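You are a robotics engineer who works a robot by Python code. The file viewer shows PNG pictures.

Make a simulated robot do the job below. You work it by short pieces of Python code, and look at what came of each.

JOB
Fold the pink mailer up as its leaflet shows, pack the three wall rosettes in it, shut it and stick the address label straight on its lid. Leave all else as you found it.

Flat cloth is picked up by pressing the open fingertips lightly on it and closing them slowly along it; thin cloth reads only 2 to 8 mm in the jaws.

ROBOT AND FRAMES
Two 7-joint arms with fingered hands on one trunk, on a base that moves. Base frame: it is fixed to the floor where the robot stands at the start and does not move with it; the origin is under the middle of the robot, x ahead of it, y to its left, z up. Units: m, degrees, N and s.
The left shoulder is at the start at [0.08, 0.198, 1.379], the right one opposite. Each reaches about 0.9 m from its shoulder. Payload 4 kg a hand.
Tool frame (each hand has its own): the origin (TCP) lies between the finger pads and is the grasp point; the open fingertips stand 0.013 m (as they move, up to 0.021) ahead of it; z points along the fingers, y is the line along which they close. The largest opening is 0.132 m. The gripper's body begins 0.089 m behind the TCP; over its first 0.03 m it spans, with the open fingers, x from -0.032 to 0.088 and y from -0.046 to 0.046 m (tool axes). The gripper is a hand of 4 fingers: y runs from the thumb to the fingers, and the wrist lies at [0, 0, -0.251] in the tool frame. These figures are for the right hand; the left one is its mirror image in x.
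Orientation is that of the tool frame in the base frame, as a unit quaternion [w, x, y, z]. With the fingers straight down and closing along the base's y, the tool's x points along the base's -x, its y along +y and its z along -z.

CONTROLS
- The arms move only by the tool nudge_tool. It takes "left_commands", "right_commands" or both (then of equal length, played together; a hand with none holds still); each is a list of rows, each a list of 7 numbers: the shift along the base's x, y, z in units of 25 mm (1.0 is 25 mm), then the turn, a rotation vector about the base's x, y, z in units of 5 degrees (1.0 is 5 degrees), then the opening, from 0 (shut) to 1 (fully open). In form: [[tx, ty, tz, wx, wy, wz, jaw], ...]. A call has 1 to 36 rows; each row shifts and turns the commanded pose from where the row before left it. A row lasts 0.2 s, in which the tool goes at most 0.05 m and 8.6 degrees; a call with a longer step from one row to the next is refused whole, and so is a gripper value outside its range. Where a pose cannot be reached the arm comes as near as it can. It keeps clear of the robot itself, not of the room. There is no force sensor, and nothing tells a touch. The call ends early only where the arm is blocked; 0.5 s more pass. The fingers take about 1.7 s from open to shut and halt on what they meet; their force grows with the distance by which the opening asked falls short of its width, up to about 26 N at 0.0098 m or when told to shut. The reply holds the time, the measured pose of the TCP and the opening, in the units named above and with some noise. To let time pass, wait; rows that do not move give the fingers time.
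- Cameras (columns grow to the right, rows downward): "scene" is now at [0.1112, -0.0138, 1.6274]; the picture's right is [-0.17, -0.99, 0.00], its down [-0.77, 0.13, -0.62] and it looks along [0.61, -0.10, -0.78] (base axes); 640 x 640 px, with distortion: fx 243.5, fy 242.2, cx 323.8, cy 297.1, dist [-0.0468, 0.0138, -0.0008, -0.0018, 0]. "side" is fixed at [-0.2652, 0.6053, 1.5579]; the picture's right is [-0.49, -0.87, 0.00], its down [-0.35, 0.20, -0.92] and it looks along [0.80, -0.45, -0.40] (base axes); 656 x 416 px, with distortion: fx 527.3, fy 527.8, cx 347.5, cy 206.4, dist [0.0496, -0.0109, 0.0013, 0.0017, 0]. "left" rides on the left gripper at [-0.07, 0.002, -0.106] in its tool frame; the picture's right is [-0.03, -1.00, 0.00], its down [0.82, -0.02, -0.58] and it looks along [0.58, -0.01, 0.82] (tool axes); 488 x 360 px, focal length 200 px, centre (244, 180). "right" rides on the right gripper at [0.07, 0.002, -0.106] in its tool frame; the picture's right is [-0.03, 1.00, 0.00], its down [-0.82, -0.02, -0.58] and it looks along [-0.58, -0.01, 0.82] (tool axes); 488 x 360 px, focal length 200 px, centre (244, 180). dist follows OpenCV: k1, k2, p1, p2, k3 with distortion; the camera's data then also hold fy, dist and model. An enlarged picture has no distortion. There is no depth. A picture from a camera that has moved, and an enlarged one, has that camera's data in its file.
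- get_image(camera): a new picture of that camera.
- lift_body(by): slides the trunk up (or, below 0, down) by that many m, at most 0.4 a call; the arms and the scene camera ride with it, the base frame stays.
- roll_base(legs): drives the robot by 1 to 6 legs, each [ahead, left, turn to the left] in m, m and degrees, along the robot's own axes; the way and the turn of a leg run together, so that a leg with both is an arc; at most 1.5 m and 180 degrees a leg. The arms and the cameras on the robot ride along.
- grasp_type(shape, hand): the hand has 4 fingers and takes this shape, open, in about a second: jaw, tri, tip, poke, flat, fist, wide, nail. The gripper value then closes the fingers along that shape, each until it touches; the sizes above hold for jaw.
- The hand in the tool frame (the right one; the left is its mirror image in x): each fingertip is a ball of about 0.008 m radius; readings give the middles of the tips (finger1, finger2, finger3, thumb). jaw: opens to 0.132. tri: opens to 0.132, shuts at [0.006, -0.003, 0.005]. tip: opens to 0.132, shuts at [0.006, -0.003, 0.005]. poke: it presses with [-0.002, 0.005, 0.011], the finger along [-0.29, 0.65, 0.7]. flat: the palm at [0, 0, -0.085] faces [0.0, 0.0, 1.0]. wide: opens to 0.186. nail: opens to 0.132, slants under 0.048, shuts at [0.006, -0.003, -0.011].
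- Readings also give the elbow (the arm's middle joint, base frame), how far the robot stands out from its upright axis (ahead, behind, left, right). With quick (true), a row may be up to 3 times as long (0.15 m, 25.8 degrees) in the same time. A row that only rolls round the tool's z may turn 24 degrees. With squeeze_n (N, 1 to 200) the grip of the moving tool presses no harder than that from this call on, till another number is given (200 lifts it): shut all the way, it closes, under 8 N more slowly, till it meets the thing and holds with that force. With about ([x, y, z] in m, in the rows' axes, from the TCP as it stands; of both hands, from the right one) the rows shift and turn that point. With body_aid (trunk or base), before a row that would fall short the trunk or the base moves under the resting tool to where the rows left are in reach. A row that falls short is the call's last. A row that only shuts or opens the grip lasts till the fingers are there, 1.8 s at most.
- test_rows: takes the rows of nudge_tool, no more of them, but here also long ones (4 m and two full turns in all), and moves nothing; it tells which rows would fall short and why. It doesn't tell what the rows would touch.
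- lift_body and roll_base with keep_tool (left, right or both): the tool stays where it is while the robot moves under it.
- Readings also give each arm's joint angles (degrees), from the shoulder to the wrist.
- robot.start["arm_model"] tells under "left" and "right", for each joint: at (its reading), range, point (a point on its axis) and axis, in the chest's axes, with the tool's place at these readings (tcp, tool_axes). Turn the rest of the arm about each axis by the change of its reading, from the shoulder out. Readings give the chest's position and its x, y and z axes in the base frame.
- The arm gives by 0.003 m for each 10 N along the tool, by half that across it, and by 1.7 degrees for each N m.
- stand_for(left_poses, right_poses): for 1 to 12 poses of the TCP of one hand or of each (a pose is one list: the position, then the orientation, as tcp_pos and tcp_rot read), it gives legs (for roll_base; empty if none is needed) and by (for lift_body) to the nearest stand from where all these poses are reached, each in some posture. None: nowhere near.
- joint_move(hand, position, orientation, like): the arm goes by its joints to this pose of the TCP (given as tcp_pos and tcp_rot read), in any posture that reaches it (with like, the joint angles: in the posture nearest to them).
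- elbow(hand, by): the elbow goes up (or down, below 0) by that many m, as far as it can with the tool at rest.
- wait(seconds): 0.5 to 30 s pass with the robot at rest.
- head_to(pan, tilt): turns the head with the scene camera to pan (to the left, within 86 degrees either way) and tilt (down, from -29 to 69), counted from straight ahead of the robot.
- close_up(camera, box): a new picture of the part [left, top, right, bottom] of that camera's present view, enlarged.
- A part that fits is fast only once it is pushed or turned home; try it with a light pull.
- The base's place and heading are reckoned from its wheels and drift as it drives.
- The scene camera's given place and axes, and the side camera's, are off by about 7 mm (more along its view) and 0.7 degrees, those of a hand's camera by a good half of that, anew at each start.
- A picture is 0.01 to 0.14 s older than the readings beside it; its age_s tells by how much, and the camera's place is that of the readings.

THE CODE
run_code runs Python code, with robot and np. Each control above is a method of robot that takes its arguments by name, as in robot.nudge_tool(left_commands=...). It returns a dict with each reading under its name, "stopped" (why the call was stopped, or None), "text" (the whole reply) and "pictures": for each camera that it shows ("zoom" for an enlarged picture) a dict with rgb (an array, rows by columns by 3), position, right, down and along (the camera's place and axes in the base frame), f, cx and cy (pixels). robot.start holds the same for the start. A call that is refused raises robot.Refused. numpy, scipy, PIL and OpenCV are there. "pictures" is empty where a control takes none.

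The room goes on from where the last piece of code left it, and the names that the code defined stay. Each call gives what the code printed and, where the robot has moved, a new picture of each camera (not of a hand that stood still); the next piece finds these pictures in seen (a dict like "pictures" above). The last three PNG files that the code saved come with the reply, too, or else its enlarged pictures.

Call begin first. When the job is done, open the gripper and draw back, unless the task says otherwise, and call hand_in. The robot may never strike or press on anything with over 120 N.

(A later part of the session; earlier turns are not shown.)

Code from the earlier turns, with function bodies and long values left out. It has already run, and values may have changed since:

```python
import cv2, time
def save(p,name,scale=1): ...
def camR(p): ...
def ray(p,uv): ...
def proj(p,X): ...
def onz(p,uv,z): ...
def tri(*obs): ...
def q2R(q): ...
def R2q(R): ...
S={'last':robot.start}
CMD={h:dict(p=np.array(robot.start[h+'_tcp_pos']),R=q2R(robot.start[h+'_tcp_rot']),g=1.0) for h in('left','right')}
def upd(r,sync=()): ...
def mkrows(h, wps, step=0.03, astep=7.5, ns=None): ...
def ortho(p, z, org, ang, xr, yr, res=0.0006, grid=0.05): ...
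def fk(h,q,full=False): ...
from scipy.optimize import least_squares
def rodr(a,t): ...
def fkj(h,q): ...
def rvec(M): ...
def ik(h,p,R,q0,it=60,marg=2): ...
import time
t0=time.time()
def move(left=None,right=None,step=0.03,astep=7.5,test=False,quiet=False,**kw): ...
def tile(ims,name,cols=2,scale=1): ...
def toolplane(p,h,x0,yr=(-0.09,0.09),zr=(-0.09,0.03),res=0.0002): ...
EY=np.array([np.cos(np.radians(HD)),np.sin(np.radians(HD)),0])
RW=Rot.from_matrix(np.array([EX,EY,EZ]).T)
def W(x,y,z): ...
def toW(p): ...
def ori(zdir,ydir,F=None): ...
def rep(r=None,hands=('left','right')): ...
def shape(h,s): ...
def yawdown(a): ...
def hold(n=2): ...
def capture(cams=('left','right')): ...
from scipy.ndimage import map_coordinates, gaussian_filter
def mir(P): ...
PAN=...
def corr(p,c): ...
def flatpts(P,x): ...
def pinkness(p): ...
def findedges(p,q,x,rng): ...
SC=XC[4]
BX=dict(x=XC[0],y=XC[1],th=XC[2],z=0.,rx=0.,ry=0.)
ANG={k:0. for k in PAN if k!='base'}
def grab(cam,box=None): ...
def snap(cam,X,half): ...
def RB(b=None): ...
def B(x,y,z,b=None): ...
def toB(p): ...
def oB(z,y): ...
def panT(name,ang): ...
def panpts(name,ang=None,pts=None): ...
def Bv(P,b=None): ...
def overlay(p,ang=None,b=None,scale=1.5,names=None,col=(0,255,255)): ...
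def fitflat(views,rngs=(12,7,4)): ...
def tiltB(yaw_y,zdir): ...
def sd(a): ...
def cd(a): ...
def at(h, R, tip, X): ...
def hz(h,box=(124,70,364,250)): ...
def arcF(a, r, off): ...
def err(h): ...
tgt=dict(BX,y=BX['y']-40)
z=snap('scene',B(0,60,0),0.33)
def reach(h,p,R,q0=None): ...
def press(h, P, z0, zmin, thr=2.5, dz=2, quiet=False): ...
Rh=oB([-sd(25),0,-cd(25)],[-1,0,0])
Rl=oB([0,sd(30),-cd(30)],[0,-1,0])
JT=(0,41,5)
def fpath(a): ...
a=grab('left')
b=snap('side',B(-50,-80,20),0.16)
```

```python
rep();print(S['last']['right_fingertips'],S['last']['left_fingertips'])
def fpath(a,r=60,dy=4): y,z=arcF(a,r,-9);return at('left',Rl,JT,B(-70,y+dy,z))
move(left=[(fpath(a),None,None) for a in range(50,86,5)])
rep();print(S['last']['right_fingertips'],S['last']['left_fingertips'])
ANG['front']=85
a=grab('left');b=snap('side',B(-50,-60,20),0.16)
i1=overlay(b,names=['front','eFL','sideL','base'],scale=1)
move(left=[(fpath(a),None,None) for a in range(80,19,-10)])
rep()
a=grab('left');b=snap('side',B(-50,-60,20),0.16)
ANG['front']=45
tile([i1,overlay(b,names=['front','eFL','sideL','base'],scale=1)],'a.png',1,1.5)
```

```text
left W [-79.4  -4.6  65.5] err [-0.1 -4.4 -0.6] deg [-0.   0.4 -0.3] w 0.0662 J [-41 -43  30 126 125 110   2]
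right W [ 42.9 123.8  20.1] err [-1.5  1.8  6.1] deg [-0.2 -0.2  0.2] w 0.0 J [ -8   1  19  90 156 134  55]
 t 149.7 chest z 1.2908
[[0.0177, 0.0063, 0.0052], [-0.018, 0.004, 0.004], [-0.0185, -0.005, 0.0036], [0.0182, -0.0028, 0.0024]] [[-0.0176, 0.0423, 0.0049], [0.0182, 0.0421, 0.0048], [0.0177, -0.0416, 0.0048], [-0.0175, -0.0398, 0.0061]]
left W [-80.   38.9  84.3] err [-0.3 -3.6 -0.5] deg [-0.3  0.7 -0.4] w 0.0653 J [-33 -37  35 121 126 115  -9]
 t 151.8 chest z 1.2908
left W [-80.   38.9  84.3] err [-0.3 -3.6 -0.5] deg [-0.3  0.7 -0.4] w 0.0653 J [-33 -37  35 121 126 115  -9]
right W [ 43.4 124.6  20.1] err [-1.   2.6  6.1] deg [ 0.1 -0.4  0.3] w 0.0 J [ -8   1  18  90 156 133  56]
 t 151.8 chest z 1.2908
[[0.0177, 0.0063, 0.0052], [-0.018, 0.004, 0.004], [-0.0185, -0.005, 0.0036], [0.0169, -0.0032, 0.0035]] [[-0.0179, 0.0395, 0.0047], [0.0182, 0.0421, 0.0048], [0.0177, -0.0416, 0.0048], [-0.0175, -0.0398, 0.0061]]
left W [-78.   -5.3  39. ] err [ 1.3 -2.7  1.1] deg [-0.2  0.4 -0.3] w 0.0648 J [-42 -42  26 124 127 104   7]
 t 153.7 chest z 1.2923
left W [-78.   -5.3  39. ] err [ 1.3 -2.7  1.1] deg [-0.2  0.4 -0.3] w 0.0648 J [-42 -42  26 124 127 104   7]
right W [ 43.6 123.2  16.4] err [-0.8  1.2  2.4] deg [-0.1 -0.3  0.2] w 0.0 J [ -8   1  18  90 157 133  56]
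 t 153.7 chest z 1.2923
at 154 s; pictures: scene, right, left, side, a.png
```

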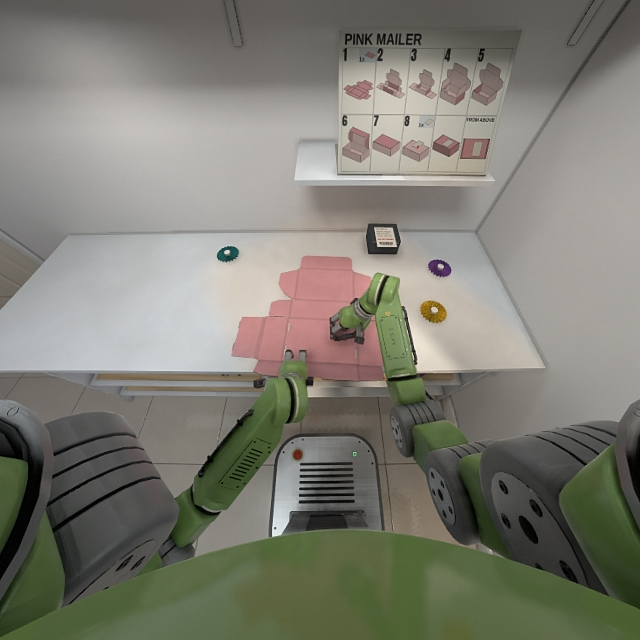

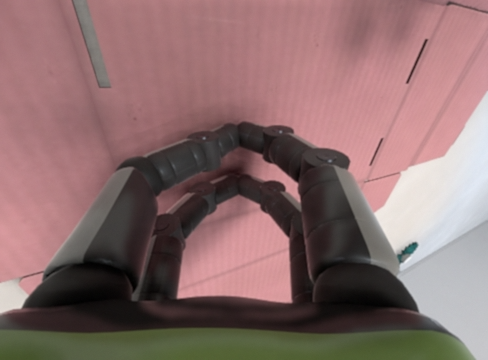

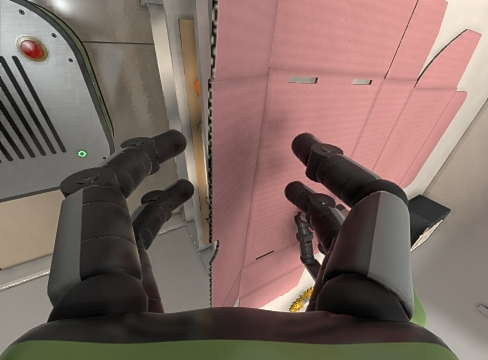

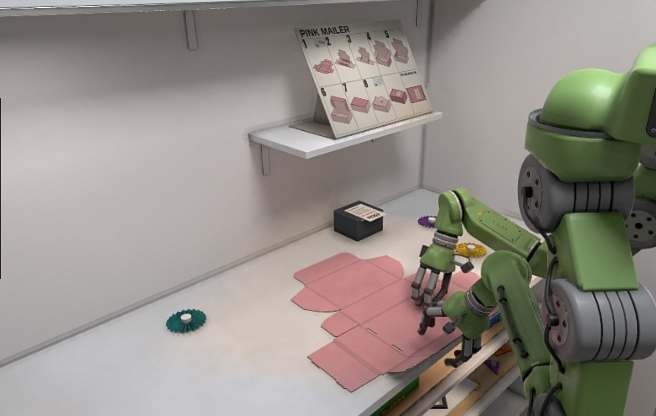

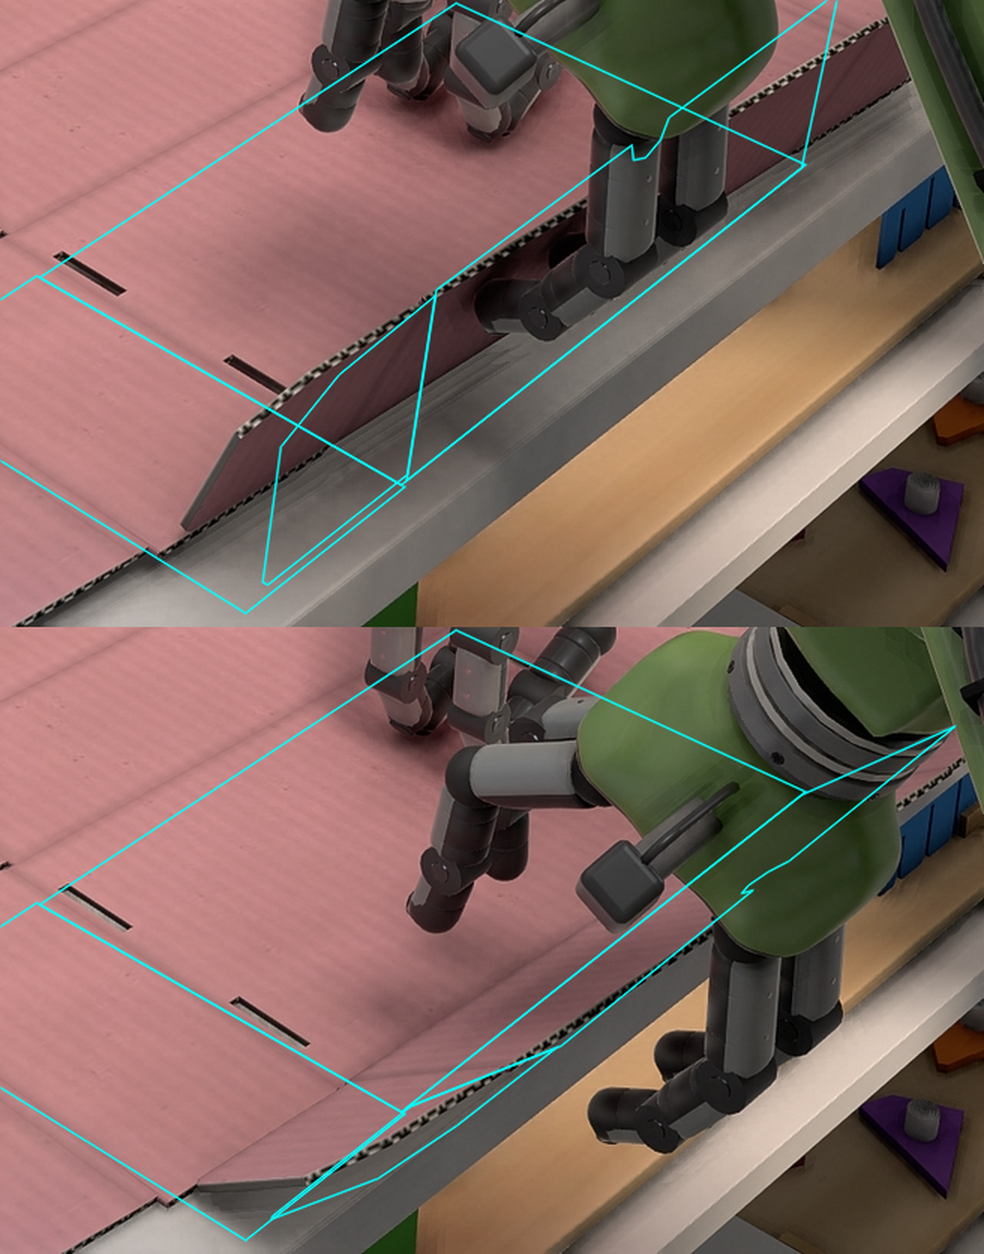

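```python
def capsules():
    r=S['last'];C=np.array(r['chest axes']);c=np.array(r['chest position']);out=[]
    for h in('left','right'):
        p,R,J,P=fkj(h,r[h+'_joint angles']);P=P@C+c
        p=np.array(r[h+'_tcp_pos']);R=q2R(r[h+'_tcp_rot']);T=lambda v:p+R.apply(v);sx=-1 if h=='left' else 1
        out+=[(P[1],P[2],.08),(P[2],P[3],.07),(P[3],P[4],.065),(P[4],P[5],.05),(P[5],T([0,0,-.2]),.055),(T([0,0,-.2]),T([0,0,-.125]),.048),(T([0,0,-.13]),T([sx*.072,0,-.11]),.017)]
        for k,t in enumerate(r[h+'_fingertips']):
            t=np.array(t);sy=1 if k<2 else -1;b=np.array([t[0],sy*.026,-.085]);kn=np.array([t[0],sy*(.036+abs(t[1])*.35),-.037])
            out+=[(T(b),T(kn),.013),(T(kn),T(t+[0,sy*.008,-.006]),.012),(T(t),T(t),.01)]
    return out
def segdist(o,X,a,b):
    # distance between segments o->X[i] and a->b
    d1=X-o;d2=b-a;r=o-a;A=(d1*d1).sum(1);e=d2@d2+1e-12;f=d2@r;c=d1@r;bb=d1@d2
    s=np.clip((bb*f-c*e)/(A*e-bb*bb+1e-12),0,1);t=np.clip((bb*s+f)/e,0,1);s=np.clip((bb*t-c)/A,0,1)
    return np.linalg.norm(o+d1*s[:,None]-a-d2*t[:,None],axis=1)
from matplotlib.path import Path as MPath
ES={}
for n,(par,poly,hp,ax) in PAN.items():
    P=np.array(poly,float);pts=[];dirs=[]
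    for a,b in zip(P,np.roll(P,-1,0)):
        l=np.linalg.norm(b-a)
        if l<9:continue
        for s in np.arange(3.5,l-2,7): pts.append(a+(b-a)*s/l);dirs.append((b-a)/l)
    ES[n]=(np.array(pts),np.array(dirs))
def inpoly(P,Q):
    x,y=Q[:,0],Q[:,1];ins=np.zeros(len(Q),bool)
    for (x1,y1),(x2,y2) in zip(P,np.roll(P,-1,0)):
        if y1!=y2: ins^=((y1>y)!=(y2>y))&(x<(x2-x1)*(y-y1)/(y2-y1)+x1)
    return ins
def modelpts(ang,b,names):
    X=[];D=[];T={n:panT(n,ang) for n in names}
    for n in names:
        R,t=T[n];p,d=ES[n];X.append((p*SC)@R[:,:2].T+t);D.append(d@R[:,:2].T)
    X=np.vstack(X);D=np.vstack(D);return Bv(X,b),RB(b).apply(D)
def visible(p,X,ang,b):
    o=np.array(p['position']);v=np.ones(len(X),bool)
    Ri=RB(b).inv();ob=Ri.apply(o-Bv([0,0,0],b))*1000;Xb=Ri.apply(X-Bv([0,0,0],b))*1000;L=np.linalg.norm(Xb-ob,axis=1)
    for n in PAN:
        R,t=panT(n,ang);ol=(ob-t)@R;Xl=(Xb-t)@R;s=ol[2]/(ol[2]-Xl[:,2]+1e-9);Q=ol+(Xl-ol)*s[:,None]
        v&=~((s>0)&((1-s)*L>5)&inpoly(np.array(PAN[n][1])*SC,Q))
    for k,(a,c,r) in enumerate(p['caps']):
        if segdist(o,o[None]+1e-6,a,c)[0]<r+0.003: continue
        v&=segdist(o,X,a,c)>r
    return v&((X-o)@p['along']>0.03)
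def prep(p):
    if 'F' not in p:
        f=p['rgb'].astype(np.float32);l=np.log(f.sum(2)/3+12);pk=(f[...,0]-f[...,1])/(f.sum(2)/3+12)
        p['F']=(gaussian_filter(l,0.8),gaussian_filter(pk,0.8))
def search(p,X,D,vis,rng):
    prep(p);l,pk=p['F'];H,Wd=l.shape;idx=np.where(vis)[0];X=X[idx];D=D[idx]
    A=proj(p,X);T=proj(p,X+D*0.001)-A;n=np.c_[T[:,1],-T[:,0]];n/=np.linalg.norm(n,axis=1)[:,None]+1e-9
    sc=p['f']/((X-p['position'])@p['along'])/1000
    s=np.arange(-rng,rng+.01,0.5);t=np.c_[-n[:,1],n[:,0]]
    def samp(im,off):
        v=0
        for dt in(-1.5,0,1.5):
            uv=A[:,None]+((s[None]+off)*sc[:,None])[...,None]*n[:,None]+(dt*sc)[:,None,None]*t[:,None]
            v=v+map_coordinates(im,[uv[...,1],uv[...,0]],order=1,mode='nearest')
        return v/3
    w=1.8;l0,la,lb=samp(l,0),samp(l,-w),samp(l,w);p0,pa,pb=samp(pk,0),samp(pk,-w),samp(pk,w)
    E=np.abs(la-lb)*0.6+np.abs(pa-pb)*2+np.maximum(0,(la+lb)/2-l0)*1.5+np.maximum(0,(pa+pb)/2-p0)*4
    E=np.minimum(E,0.5)+0.05*E;E*=np.maximum(pa,pb)>0.2
    E*=np.exp(-0.5*(s/(rng*0.9))**2)[None]
    k=E.argmax(1);e=E.max(1);ok=(A[:,0]>3)&(A[:,0]<Wd-3)&(A[:,1]>3)&(A[:,1]<H-3)
    score=(E[:,len(s)//2-3:len(s)//2+4].max(1))[ok]
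    ok&=e>0.06
    return idx[ok],(A+(s[k]*sc)[:,None]*n)[ok],n[ok],sc[ok],np.sqrt(e[ok]),score
def look(cams=('scene','side','left','right'),c=(0,20,40),half=0.3):
    V=[]
    for cam in cams:
        p=grab(cam) if cam in('left','right') else snap(cam,B(*c),half if cam=='scene' else half*1.0)
        p['caps']=capsules();V.append(p)
    return V
def fit(V,free,rngs=(14,9,6,4,3),names=None,show=True):
    names=names or list(PAN);free=list(free)
    def unpack(x):
        b=dict(BX);a=dict(ANG)
        for k,v in zip(free,x):(b if k in b else a)[k]=v
        return a,b
    x=np.array([BX[k] if k in BX else ANG[k] for k in free],float)
    for rng in rngs:
        a,b=unpack(x);X,D=modelpts(a,b,names);obs=[(p,)+search(p,X,D,visible(p,X,a,b),rng) for p in V];x0=x.copy()
        def res(x):
            X,_=modelpts(*unpack(x),names)
            return np.concatenate([((proj(p,X[i])-uv)*n).sum(1)/sc*w*1.5 for p,i,uv,n,sc,w,_ in obs if len(i)]+[(x-x0)*0.1])
        x=least_squares(res,x,loss='cauchy',f_scale=max(1,rng/4),diff_step=None,max_nfev=12).x
    a,b=unpack(x);BX.update(b);ANG.update(a)
    if show: print('fit',{k:round(float(v),1) for k,v in zip(free,x)},'score',round(float(np.concatenate([o[-1] for o in obs]).mean()),3))
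def scan(V,key,vals,names=None):
    best=[]
    def desc(n): return n==key or (PAN[n][0] is not None and desc(PAN[n][0]))
    names=names or [n for n in PAN if desc(n)]
    for v in vals:
        a=dict(ANG);a[key]=v;X,D=modelpts(a,BX,names)
        sc=np.concatenate([search(p,X,D,visible(p,X,a,BX),2)[-1] for p in V]);best.append(sc.sum()/(len(sc)+20))
    ANG[key]=vals[int(np.argmax(best))];return ANG[key]
def ov(p,scale=1,col=(0,255,255)):
    im=cv2.resize(p['rgb'],None,fx=scale,fy=scale,interpolation=cv2.INTER_CUBIC);X,D=modelpts(ANG,BX,list(PAN));v=visible(p,X,ANG,BX)
    if v.any():
        for u in (proj(p,X[v])+.5)*scale-.5: 
            if abs(u).max()<5000: cv2.circle(im,(int(round(u[0]*4)),int(round(u[1]*4))),4,col,-1,cv2.LINE_AA,2)
    return im
def show(V,name='a.png',o=True):
    ims=[]
    for p in V:
        s=720/p['rgb'].shape[1];ims.append(ov(p,s) if o else cv2.resize(p['rgb'],None,fx=s,fy=s,interpolation=cv2.INTER_CUBIC))
    cols=[ims[0::3],ims[1:3]] if len(ims)>2 else [[i] for i in ims]
    cols=[np.vstack(c) for c in cols];H=max(c.shape[0] for c in cols)
    save(np.hstack([np.pad(c,((0,H-c.shape[0]),(0,0),(0,0))) for c in cols]),name)
t0=time.time();V=look();BX.update(th=-5,x=-8,y=104);ANG['front']=40
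fit(V,['x','y','th','front','eFL','eFR']);show(V);print(time.time()-t0)
```

```text
Traceback (most recent call last):
  File "code29", line 16, in <module>
    from matplotlib.path import Path as MPath
ModuleNotFoundError: No module named 'matplotlib'
at 154 s; pictures: none, as the robot has not moved
```

```python
ES={}
for n,(par,poly,hp,ax) in PAN.items():
    P=np.array(poly,float);pts=[];dirs=[]
    for a,b in zip(P,np.roll(P,-1,0)):
        l=np.linalg.norm(b-a)
        if l<9:continue
        for s in np.arange(3.5,l-2,7): pts.append(a+(b-a)*s/l);dirs.append((b-a)/l)
    ES[n]=(np.array(pts),np.array(dirs))
def inpoly(P,Q):
    x,y=Q[:,0],Q[:,1];ins=np.zeros(len(Q),bool)
    for (x1,y1),(x2,y2) in zip(P,np.roll(P,-1,0)):
        if y1!=y2: ins^=((y1>y)!=(y2>y))&(x<(x2-x1)*(y-y1)/(y2-y1)+x1)
    return ins
def modelpts(ang,b,names):
    X=[];D=[];T={n:panT(n,ang) for n in names}
    for n in names:
        R,t=T[n];p,d=ES[n];X.append((p*SC)@R[:,:2].T+t);D.append(d@R[:,:2].T)
    X=np.vstack(X);D=np.vstack(D);return Bv(X,b),RB(b).apply(D)
def visible(p,X,ang,b):
    o=np.array(p['position']);v=np.ones(len(X),bool)
    Ri=RB(b).inv();ob=Ri.apply(o-Bv([0,0,0],b))*1000;Xb=Ri.apply(X-Bv([0,0,0],b))*1000;L=np.linalg.norm(Xb-ob,axis=1)
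    for n in PAN:
        R,t=panT(n,ang);ol=(ob-t)@R;Xl=(Xb-t)@R;s=ol[2]/(ol[2]-Xl[:,2]+1e-9);Q=ol+(Xl-ol)*s[:,None]
        v&=~((s>0)&((1-s)*L>5)&inpoly(np.array(PAN[n][1])*SC,Q))
    for k,(a,c,r) in enumerate(p['caps']):
        if segdist(o,o[None]+1e-6,a,c)[0]<r+0.003: continue
        v&=segdist(o,X,a,c)>r
    return v&((X-o)@p['along']>0.03)
def prep(p):
    if 'F' not in p:
        f=p['rgb'].astype(np.float32);l=np.log(f.sum(2)/3+12);pk=(f[...,0]-f[...,1])/(f.sum(2)/3+12)
        p['F']=(gaussian_filter(l,0.8),gaussian_filter(pk,0.8))
def search(p,X,D,vis,rng):
    prep(p);l,pk=p['F'];H,Wd=l.shape;idx=np.where(vis)[0];X=X[idx];D=D[idx]
    if len(idx)==0: return idx,np.zeros((0,2)),np.zeros((0,2)),np.zeros(0),np.zeros(0),np.zeros(0)
    A=proj(p,X);T=proj(p,X+D*0.001)-A;n=np.c_[T[:,1],-T[:,0]];n/=np.linalg.norm(n,axis=1)[:,None]+1e-9
    sc=p['f']/((X-p['position'])@p['along'])/1000
    s=np.arange(-rng,rng+.01,0.5);t=np.c_[-n[:,1],n[:,0]]
    def samp(im,off):
        v=0
        for dt in(-1.5,0,1.5):
            uv=A[:,None]+((s[None]+off)*sc[:,None])[...,None]*n[:,None]+(dt*sc)[:,None,None]*t[:,None]
            v=v+map_coordinates(im,[uv[...,1],uv[...,0]],order=1,mode='nearest')
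        return v/3
    w=1.8;l0,la,lb=samp(l,0),samp(l,-w),samp(l,w);p0,pa,pb=samp(pk,0),samp(pk,-w),samp(pk,w)
    E=np.abs(la-lb)*0.6+np.abs(pa-pb)*2+np.maximum(0,(la+lb)/2-l0)*1.5+np.maximum(0,(pa+pb)/2-p0)*4
    E=np.minimum(E,0.5)+0.05*E;E*=np.maximum(pa,pb)>0.2
    E*=np.exp(-0.5*(s/(rng*0.9))**2)[None]
    k=E.argmax(1);e=E.max(1);ok=(A[:,0]>3)&(A[:,0]<Wd-3)&(A[:,1]>3)&(A[:,1]<H-3)
    if p['cam'] in('left','right') and H==360 and abs(p['f']-200)<2: ok&=A[:,1]<295
    score=(E[:,len(s)//2-3:len(s)//2+4].max(1))[ok]
    ok&=e>0.06
    return idx[ok],(A+(s[k]*sc)[:,None]*n)[ok],n[ok],sc[ok],np.sqrt(e[ok]),score
def look(cams=('scene','side','left','right'),c=(0,20,40),half=0.3):
    V=[]
    for cam in cams:
        p=grab(cam) if cam in('left','right') else snap(cam,B(*c),half)
        p['caps']=capsules();V.append(p)
    return V
def fit(V,free,rngs=(14,9,6,4,3),names=None,show=True):
    names=names or list(PAN);free=list(free)
    def unpack(x):
        b=dict(BX);a=dict(ANG)
        for k,v in zip(free,x):(b if k in b else a)[k]=v
        return a,b
    x=np.array([BX[k] if k in BX else ANG[k] for k in free],float)
    for rng in rngs:
        a,b=unpack(x);X,D=modelpts(a,b,names);obs=[(p,)+search(p,X,D,visible(p,X,a,b),rng) for p in V];x0=x.copy()
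        def res(x):
            X,_=modelpts(*unpack(x),names)
            return np.concatenate([((proj(p,X[i])-uv)*n).sum(1)/sc*w*1.5 for p,i,uv,n,sc,w,_ in obs if len(i)]+[(x-x0)*0.1])
        x=least_squares(res,x,loss='cauchy',f_scale=max(1,rng/4),max_nfev=12).x
    a,b=unpack(x);BX.update(b);ANG.update(a)
    if show: print('fit',{k:round(float(v),1) for k,v in zip(free,x)},'score',round(float(np.concatenate([o[-1] for o in obs]).mean()),3))
def scan(V,key,vals,names=None):
    best=[]
    def desc(n): return n==key or (PAN[n][0] is not None and desc(PAN[n][0]))
    names=names or [n for n in PAN if desc(n)]
    for v in vals:
        a=dict(ANG);a[key]=v;X,D=modelpts(a,BX,names)
        sc=np.concatenate([search(p,X,D,visible(p,X,a,BX),2)[-1] for p in V]);best.append(sc.sum()/(len(sc)+20))
    ANG[key]=float(vals[int(np.argmax(best))]);return ANG[key]
def ov(p,scale=1,col=(0,255,255)):
    im=cv2.resize(p['rgb'],None,fx=scale,fy=scale,interpolation=cv2.INTER_CUBIC);X,D=modelpts(ANG,BX,list(PAN));v=visible(p,X,ANG,BX)
    if v.any():
        for u in (proj(p,X[v])+.5)*scale-.5: 
            if abs(u).max()<5000: cv2.circle(im,(int(round(u[0]*4)),int(round(u[1]*4))),4,col,-1,cv2.LINE_AA,2)
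    return im
def show(V,name='a.png',o=True):
    ims=[]
    for p in V:
        s=720/p['rgb'].shape[1];ims.append(ov(p,s) if o else cv2.resize(p['rgb'],None,fx=s,fy=s,interpolation=cv2.INTER_CUBIC))
    cols=[ims[0::3],ims[1:3]] if len(ims)>2 else [[i] for i in ims]
    cols=[np.vstack(c) for c in cols];H=max(c.shape[0] for c in cols)
    save(np.hstack([np.pad(c,((0,H-c.shape[0]),(0,0),(0,0))) for c in cols]),name)
t0=time.time();V=look();BX.update(th=-5,x=-8,y=104);ANG['front']=40
fit(V,['x','y','th','front','eFL','eFR']);show(V);print(time.time()-t0)
```

```text
fit {'x': -8.3, 'y': 107.8, 'th': -3.8, 'front': 34.7, 'eFL': 0.2, 'eFR': -0.4} score 0.221
5.934364080429077
at 154 s; pictures: a.png
```

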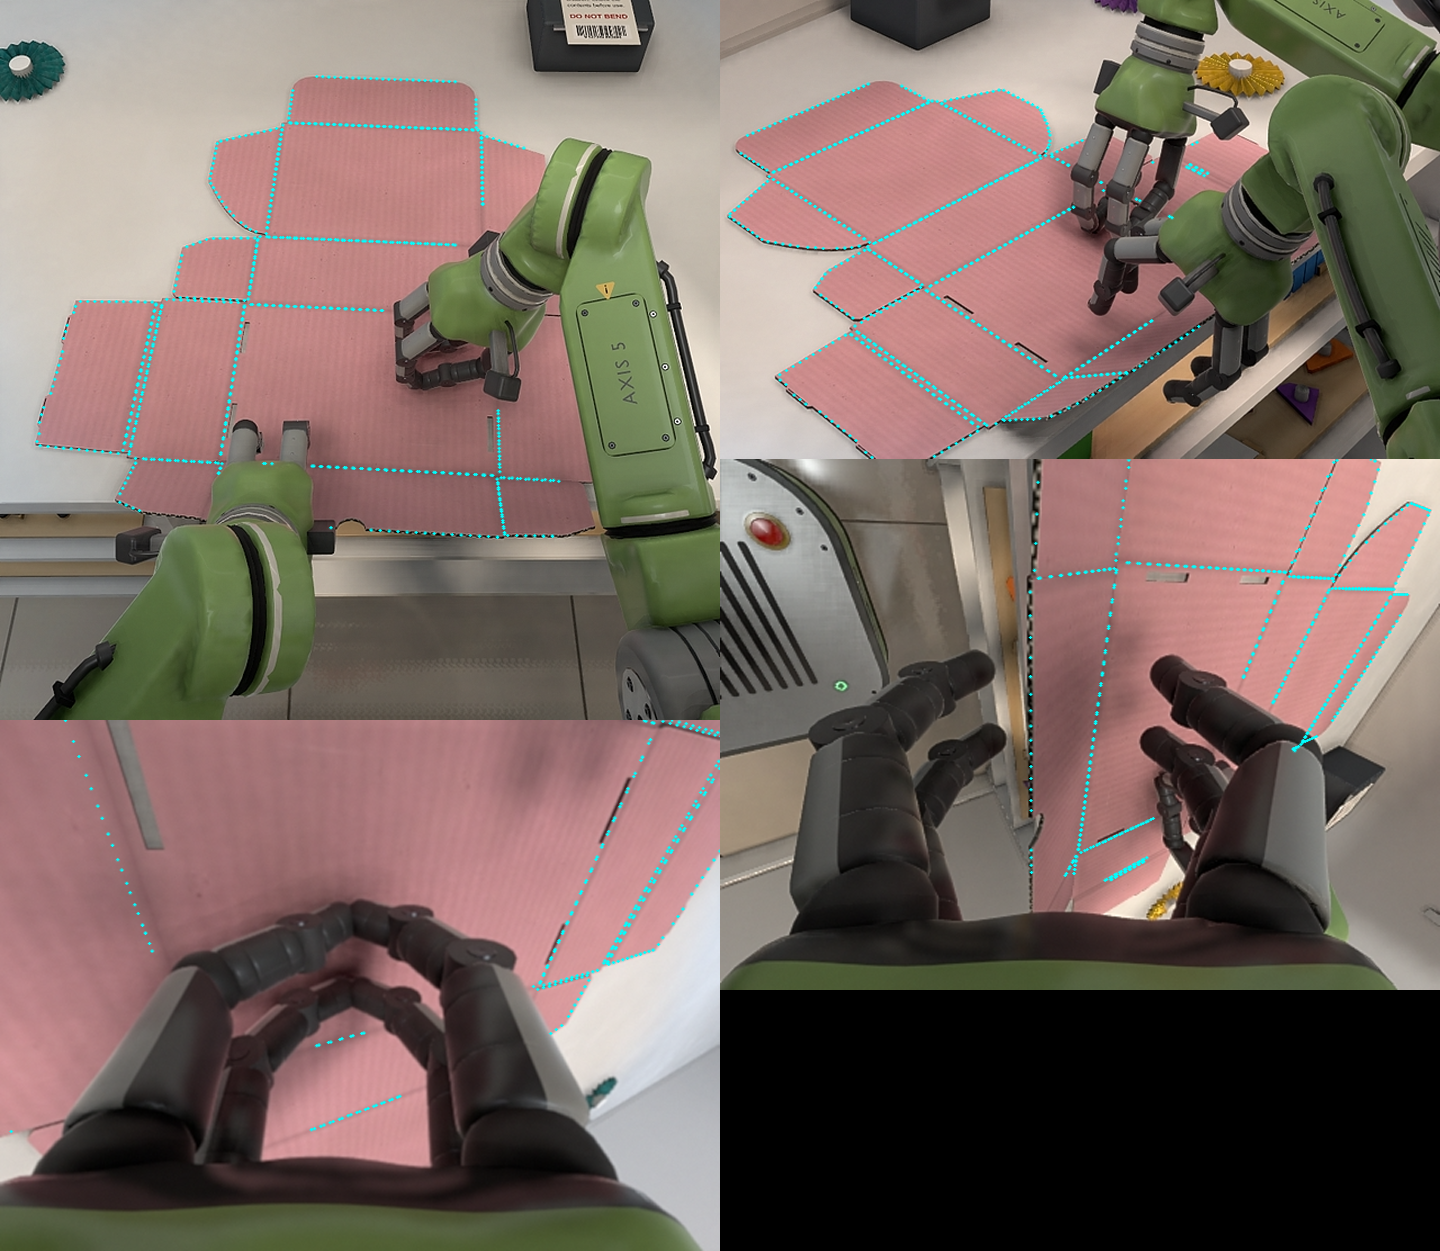

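```python
def sync(h):
    # put my book-keeping of the aim on the measured pose (free air only)
    rs=[robot.wait(seconds=0.5) for _ in range(3)];S['last']=rs[-1]
    for k in h:
        d=np.mean([r[k+'_tcp_pos'] for r in rs],0)-CMD[k]['p'];CMD[k]['p']=CMD[k]['p']+d;print('sync',k,np.round(RW.inv().apply(d)*1000,1))
move(right=[(B(55,25,50),None,None),(B(60,10,60),oB([0,0,-1],[0,-1,0]),1),(B(25,0,50),oB([0,0,-1],[1,0,0]),1)],left=[(at('left',Rl,JT,B(-85,-150,10)),None,None)])
sync(['left','right'])
press('right',lambda z:B(25,0,z),14,0,thr=6.5)
Rl=oB([0,sd(30),-cd(30)],[0,-1,0]);JT=(0,31,5)
def fpath(a,r=60,dy=0,X=-85,R=None): y,z=arcF(a,r,-9);return at('left',R or Rl,JT,B(X,y+dy,z))
move(left=[(fpath(20),Rl,0.35)])
move(left=[(fpath(a),None,None) for a in range(25,101,5)])
rep();print(S['last']['right_fingertips'],S['last']['left_fingertips'])
V=look();scan(V,'front',range(70,120,3));fit(V,['x','y','th','rx','ry','z','front'],rngs=(7,4,3));show(V)
```

```text
left W [-103.2   -5.3   35.8] err [ 0.2 -2.1  1. ] deg [-0.4  0.4 -0.2] w 0.0649 J [-35 -43  23 127 132  99   4]
right W [ 14.9 107.3  49.9] err [-1.7  1.1 -0.1] deg [0.1 0.1 0. ] w 0.1315 J [ -27  -14   63   58  129  136 -111]
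 t 159.4 chest z 1.2933
sync left [ 0.2 -2.1  1. ]
sync right [-1.9  1.1 -0.3]
press right z 6 err [0.5 0.9 7. ]
left W [-99.5   1.8  32.8] err [ 1.  -1.  -0.1] deg [-0.3  0.4  0.2] w 0.0452 J [-32 -42  23 126 136  96  -2]
 t 165.5 chest z 1.2931
left W [-95.   63.5  80.3] err [ 1.4 -0.2 -1.2] deg [-0.4  0.3  0.3] w 0.0456 J [-24 -34  32 120 134 110 -18]
 t 169.2 chest z 1.2931
left W [-95.   63.5  80.3] err [ 1.4 -0.2 -1.2] deg [-0.4  0.3  0.3] w 0.0456 J [-24 -34  32 120 134 110 -18]
right W [ 16.  107.5  14.1] err [-0.6  1.3  8.1] deg [ 0.5 -0.1 -0.7] w 0.1319 J [ -27  -12   56   59  134  128 -105]
 t 169.2 chest z 1.2931
[[0.0179, 0.0728, 0.0054], [-0.0185, 0.0746, 0.0068], [-0.0182, -0.0737, 0.0057], [0.0184, -0.0739, 0.006]] [[-0.0189, 0.0289, 0.0039], [0.0181, 0.0314, 0.0044], [0.0186, -0.0308, 0.0055], [-0.0175, -0.0309, 0.0054]]
fit {'x': -9.8, 'y': 109.2, 'th': -4.6, 'rx': 0.2, 'ry': 0.1, 'z': -0.4, 'front': 98.4} score 0.283
at 169 s; pictures: scene, right, left, side, a.png
```

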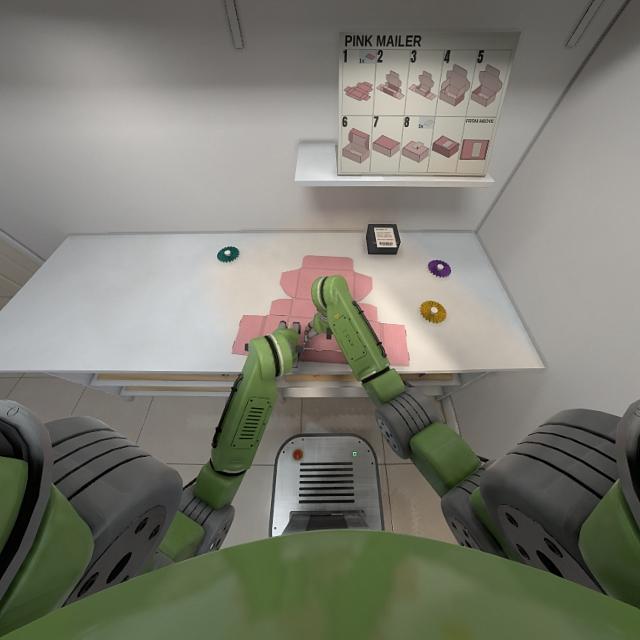

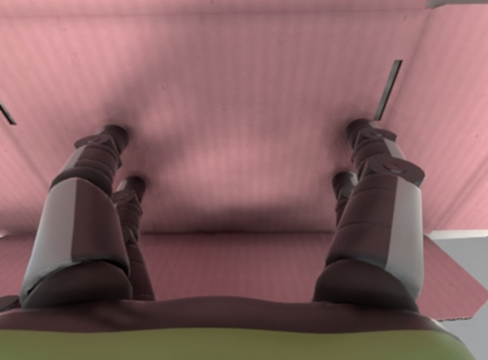

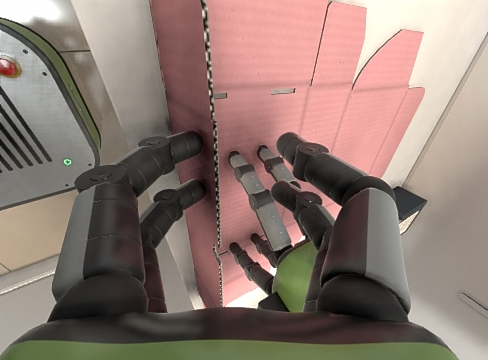

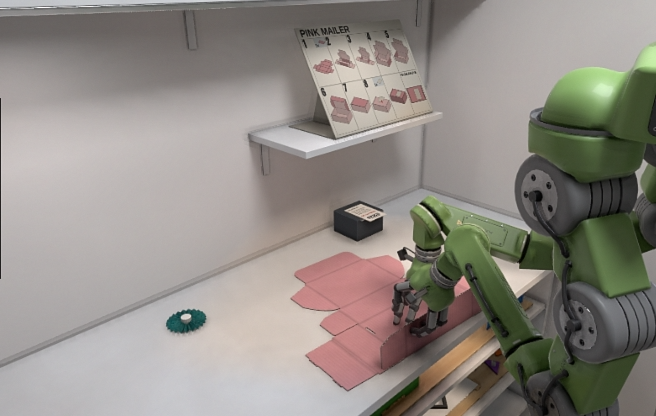

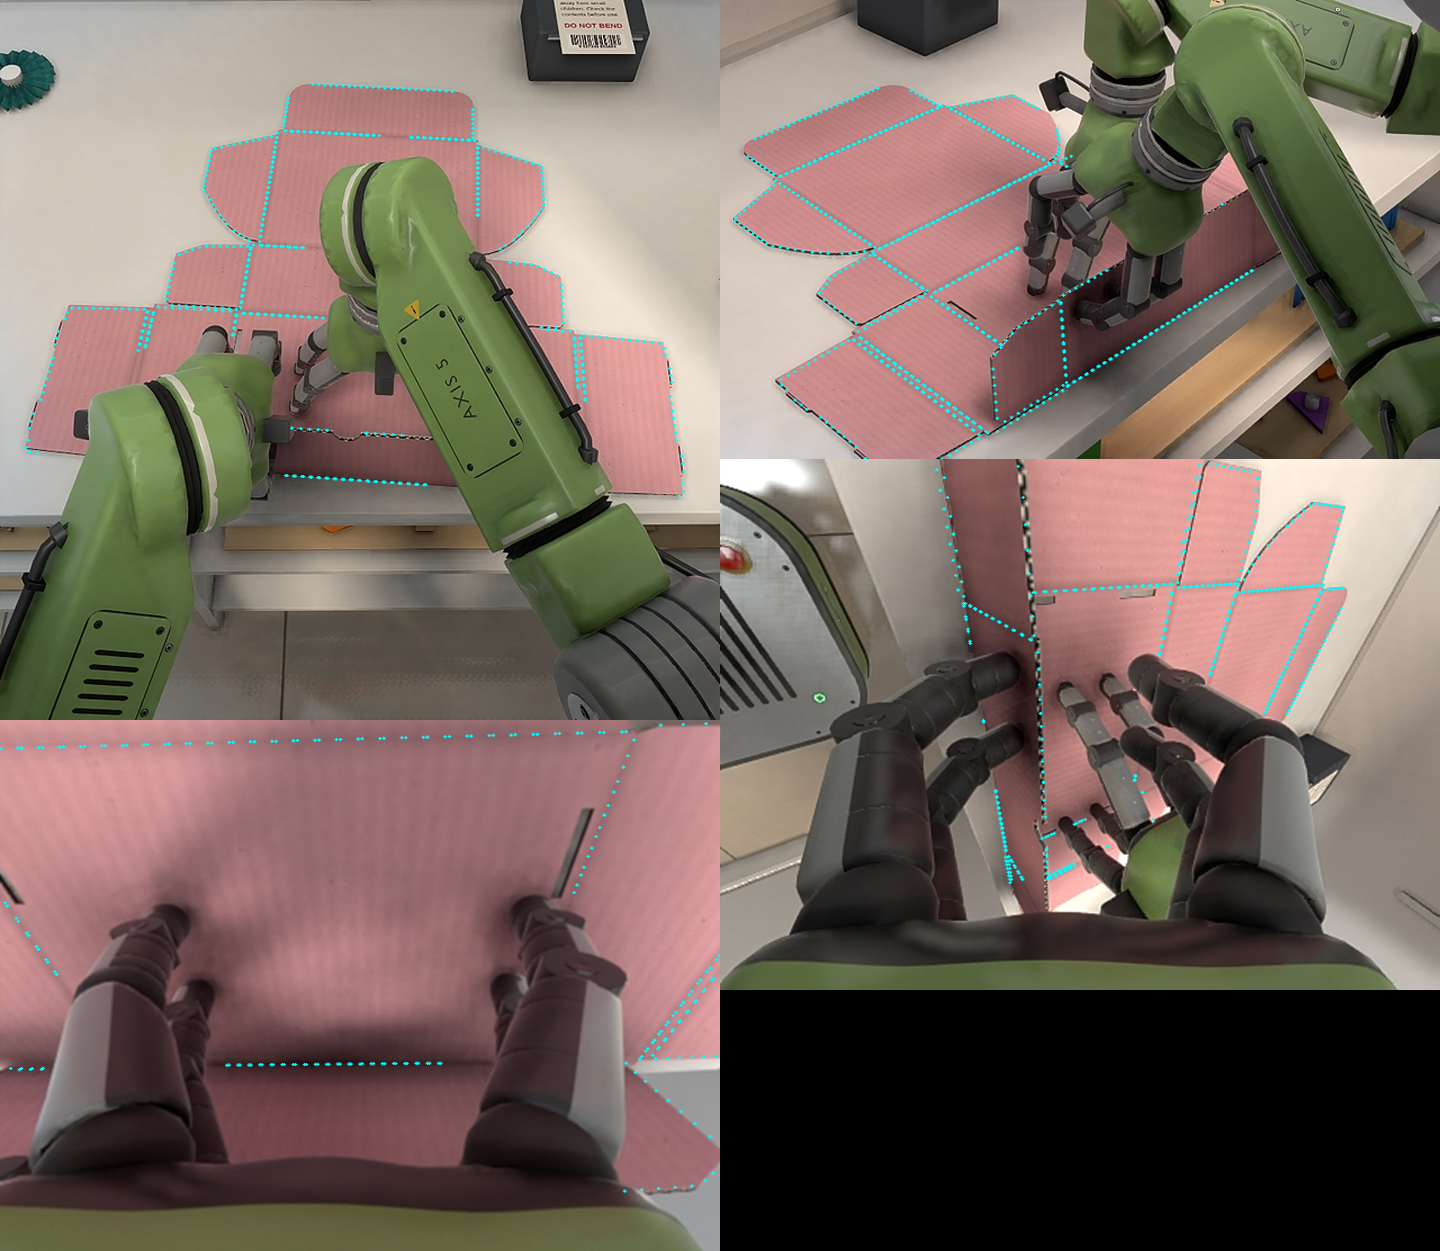

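```python
move(left=[(fpath(a),None,None) for a in range(95,59,-5)],quiet=True)
V=look(('scene','side','left'));scan(V,'front',range(55,100,3));fit(V,['x','y','th','front'],rngs=(5,3))
f1=ANG['front']
robot.wait(seconds=5)
V=look(('scene','side','left'));fit(V,['x','y','th','front'],rngs=(5,3))
move(left=[(fpath(a),None,None) for a in list(range(65,114,5))+[114]],quiet=True)
V=look(('scene','side','left'));scan(V,'front',range(100,130,3));fit(V,['x','y','th','front'],rngs=(5,3));show(V,'b.png')
move(left=[(fpath(a),None,None) for a in range(110,69,-5)],quiet=True)
V=look(('scene','side','left'));scan(V,'front',range(65,110,3));fit(V,['x','y','th','front'],rngs=(5,3))
```

```text
fit {'x': -9.8, 'y': 109.5, 'th': -4.7, 'front': 61.0} score 0.258
fit {'x': -9.6, 'y': 109.7, 'th': -4.7, 'front': 60.8} score 0.258
fit {'x': -10.0, 'y': 110.0, 'th': -5.0, 'front': 113.9} score 0.301
fit {'x': -10.0, 'y': 110.1, 'th': -5.1, 'front': 73.5} score 0.29
at 181 s; pictures: scene, left, side, b.png
```

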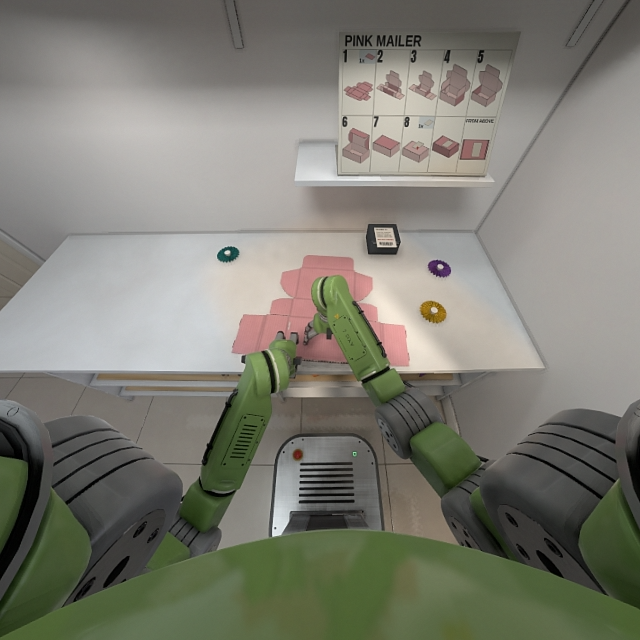

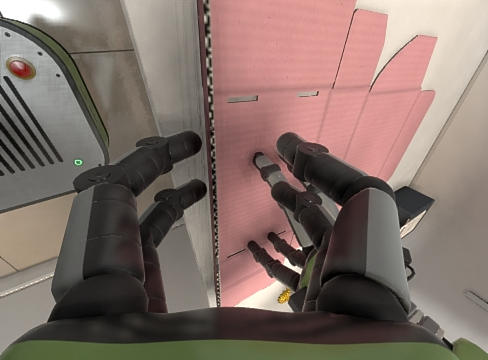

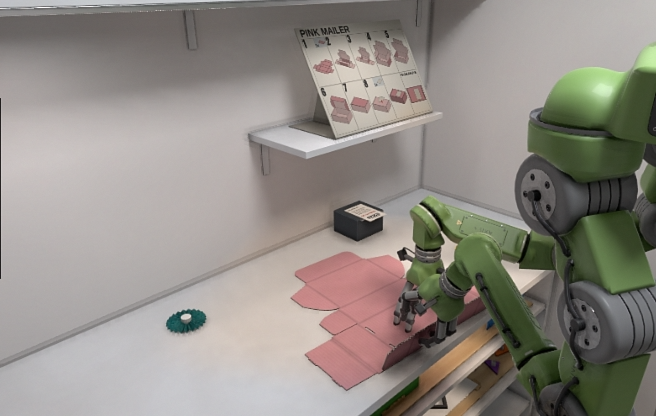

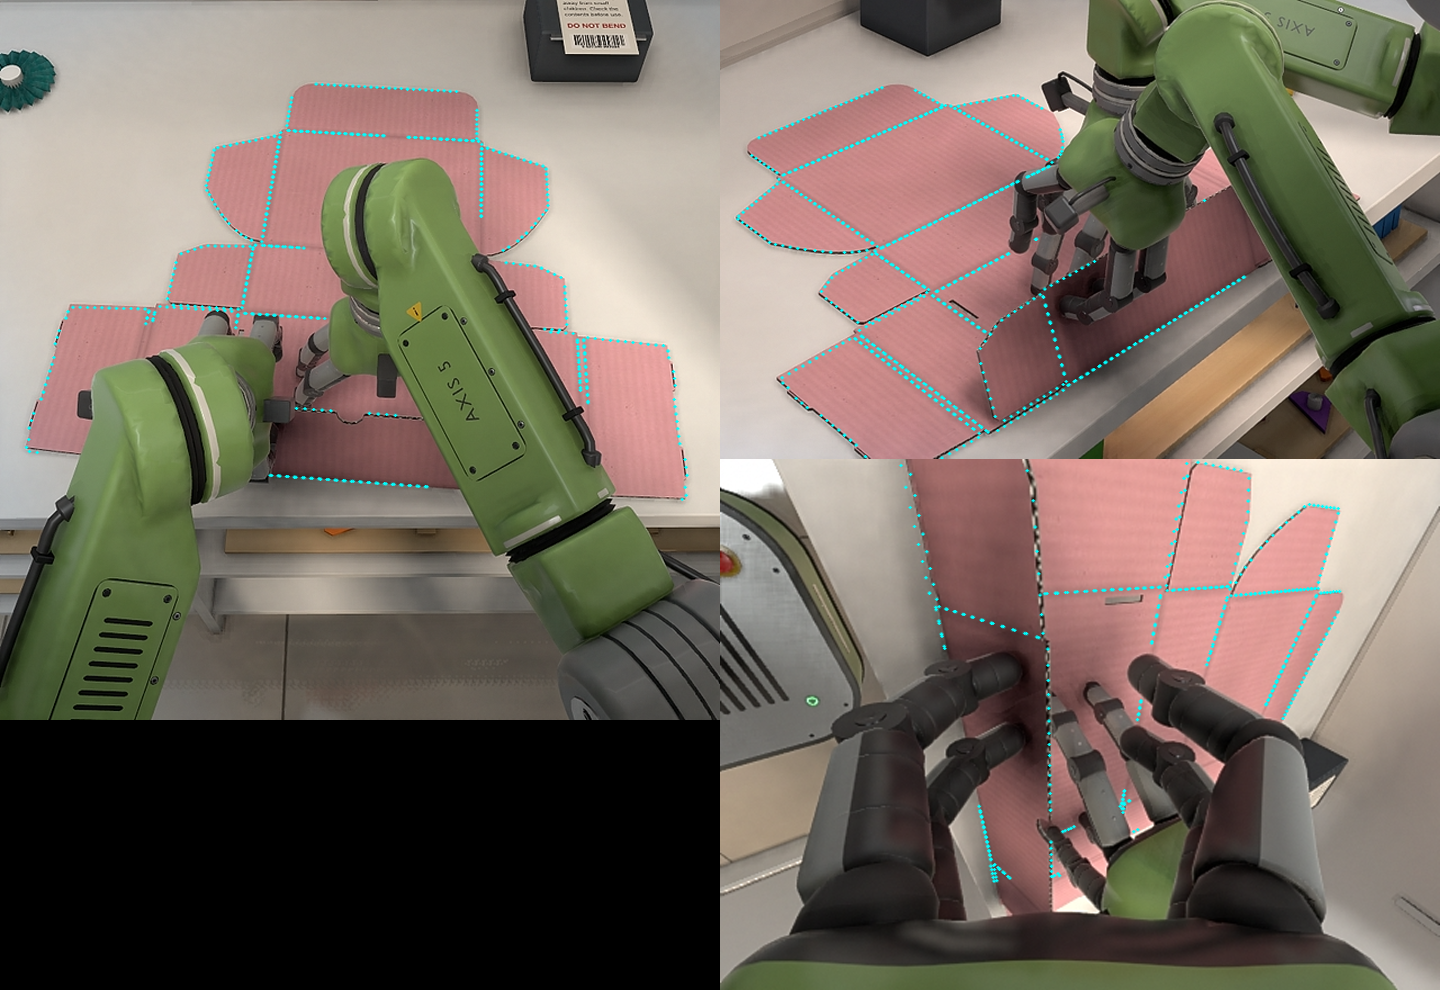

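```python
move(right=[(B(25,0,25),None,None),(B(25,26,25),oB([0,0,-1],[1,0,0]),None)],quiet=True)
move(right=[(B(25,26,6),None,None)],step=0.008)
Rl=oB([0,sd(30),-cd(30)],[0,-1,0])
move(left=[(fpath(a),Rl,None) for a in list(range(70,131,5))+[132]],quiet=True)
V=look(('scene','side','left'));scan(V,'front',range(115,145,3));fit(V,['x','y','th','front'],rngs=(5,3));show(V,'b.png')
move(left=[(fpath(a),None,None) for a in range(125,74,-5)],quiet=True)
V=look(('scene','side','left'));scan(V,'front',range(65,110,3));fit(V,['x','y','th','front','eFL','eFR'],rngs=(5,3))
```

```text
right W [ 16.7 135.2  12.9] err [-0.5  1.4  7.3] deg [0.1 0.2 0.1] w 0.1308 J [ -25   -5   52   54  135  126 -105]
 t 183.1 chest z 1.2933
fit {'x': -10.6, 'y': 111.0, 'th': -5.6, 'front': 133.6} score 0.295
fit {'x': -10.7, 'y': 111.3, 'th': -5.7, 'front': 88.3, 'eFL': -0.1, 'eFR': -0.4} score 0.291
at 189 s; pictures: scene, right, left, side, b.png
```

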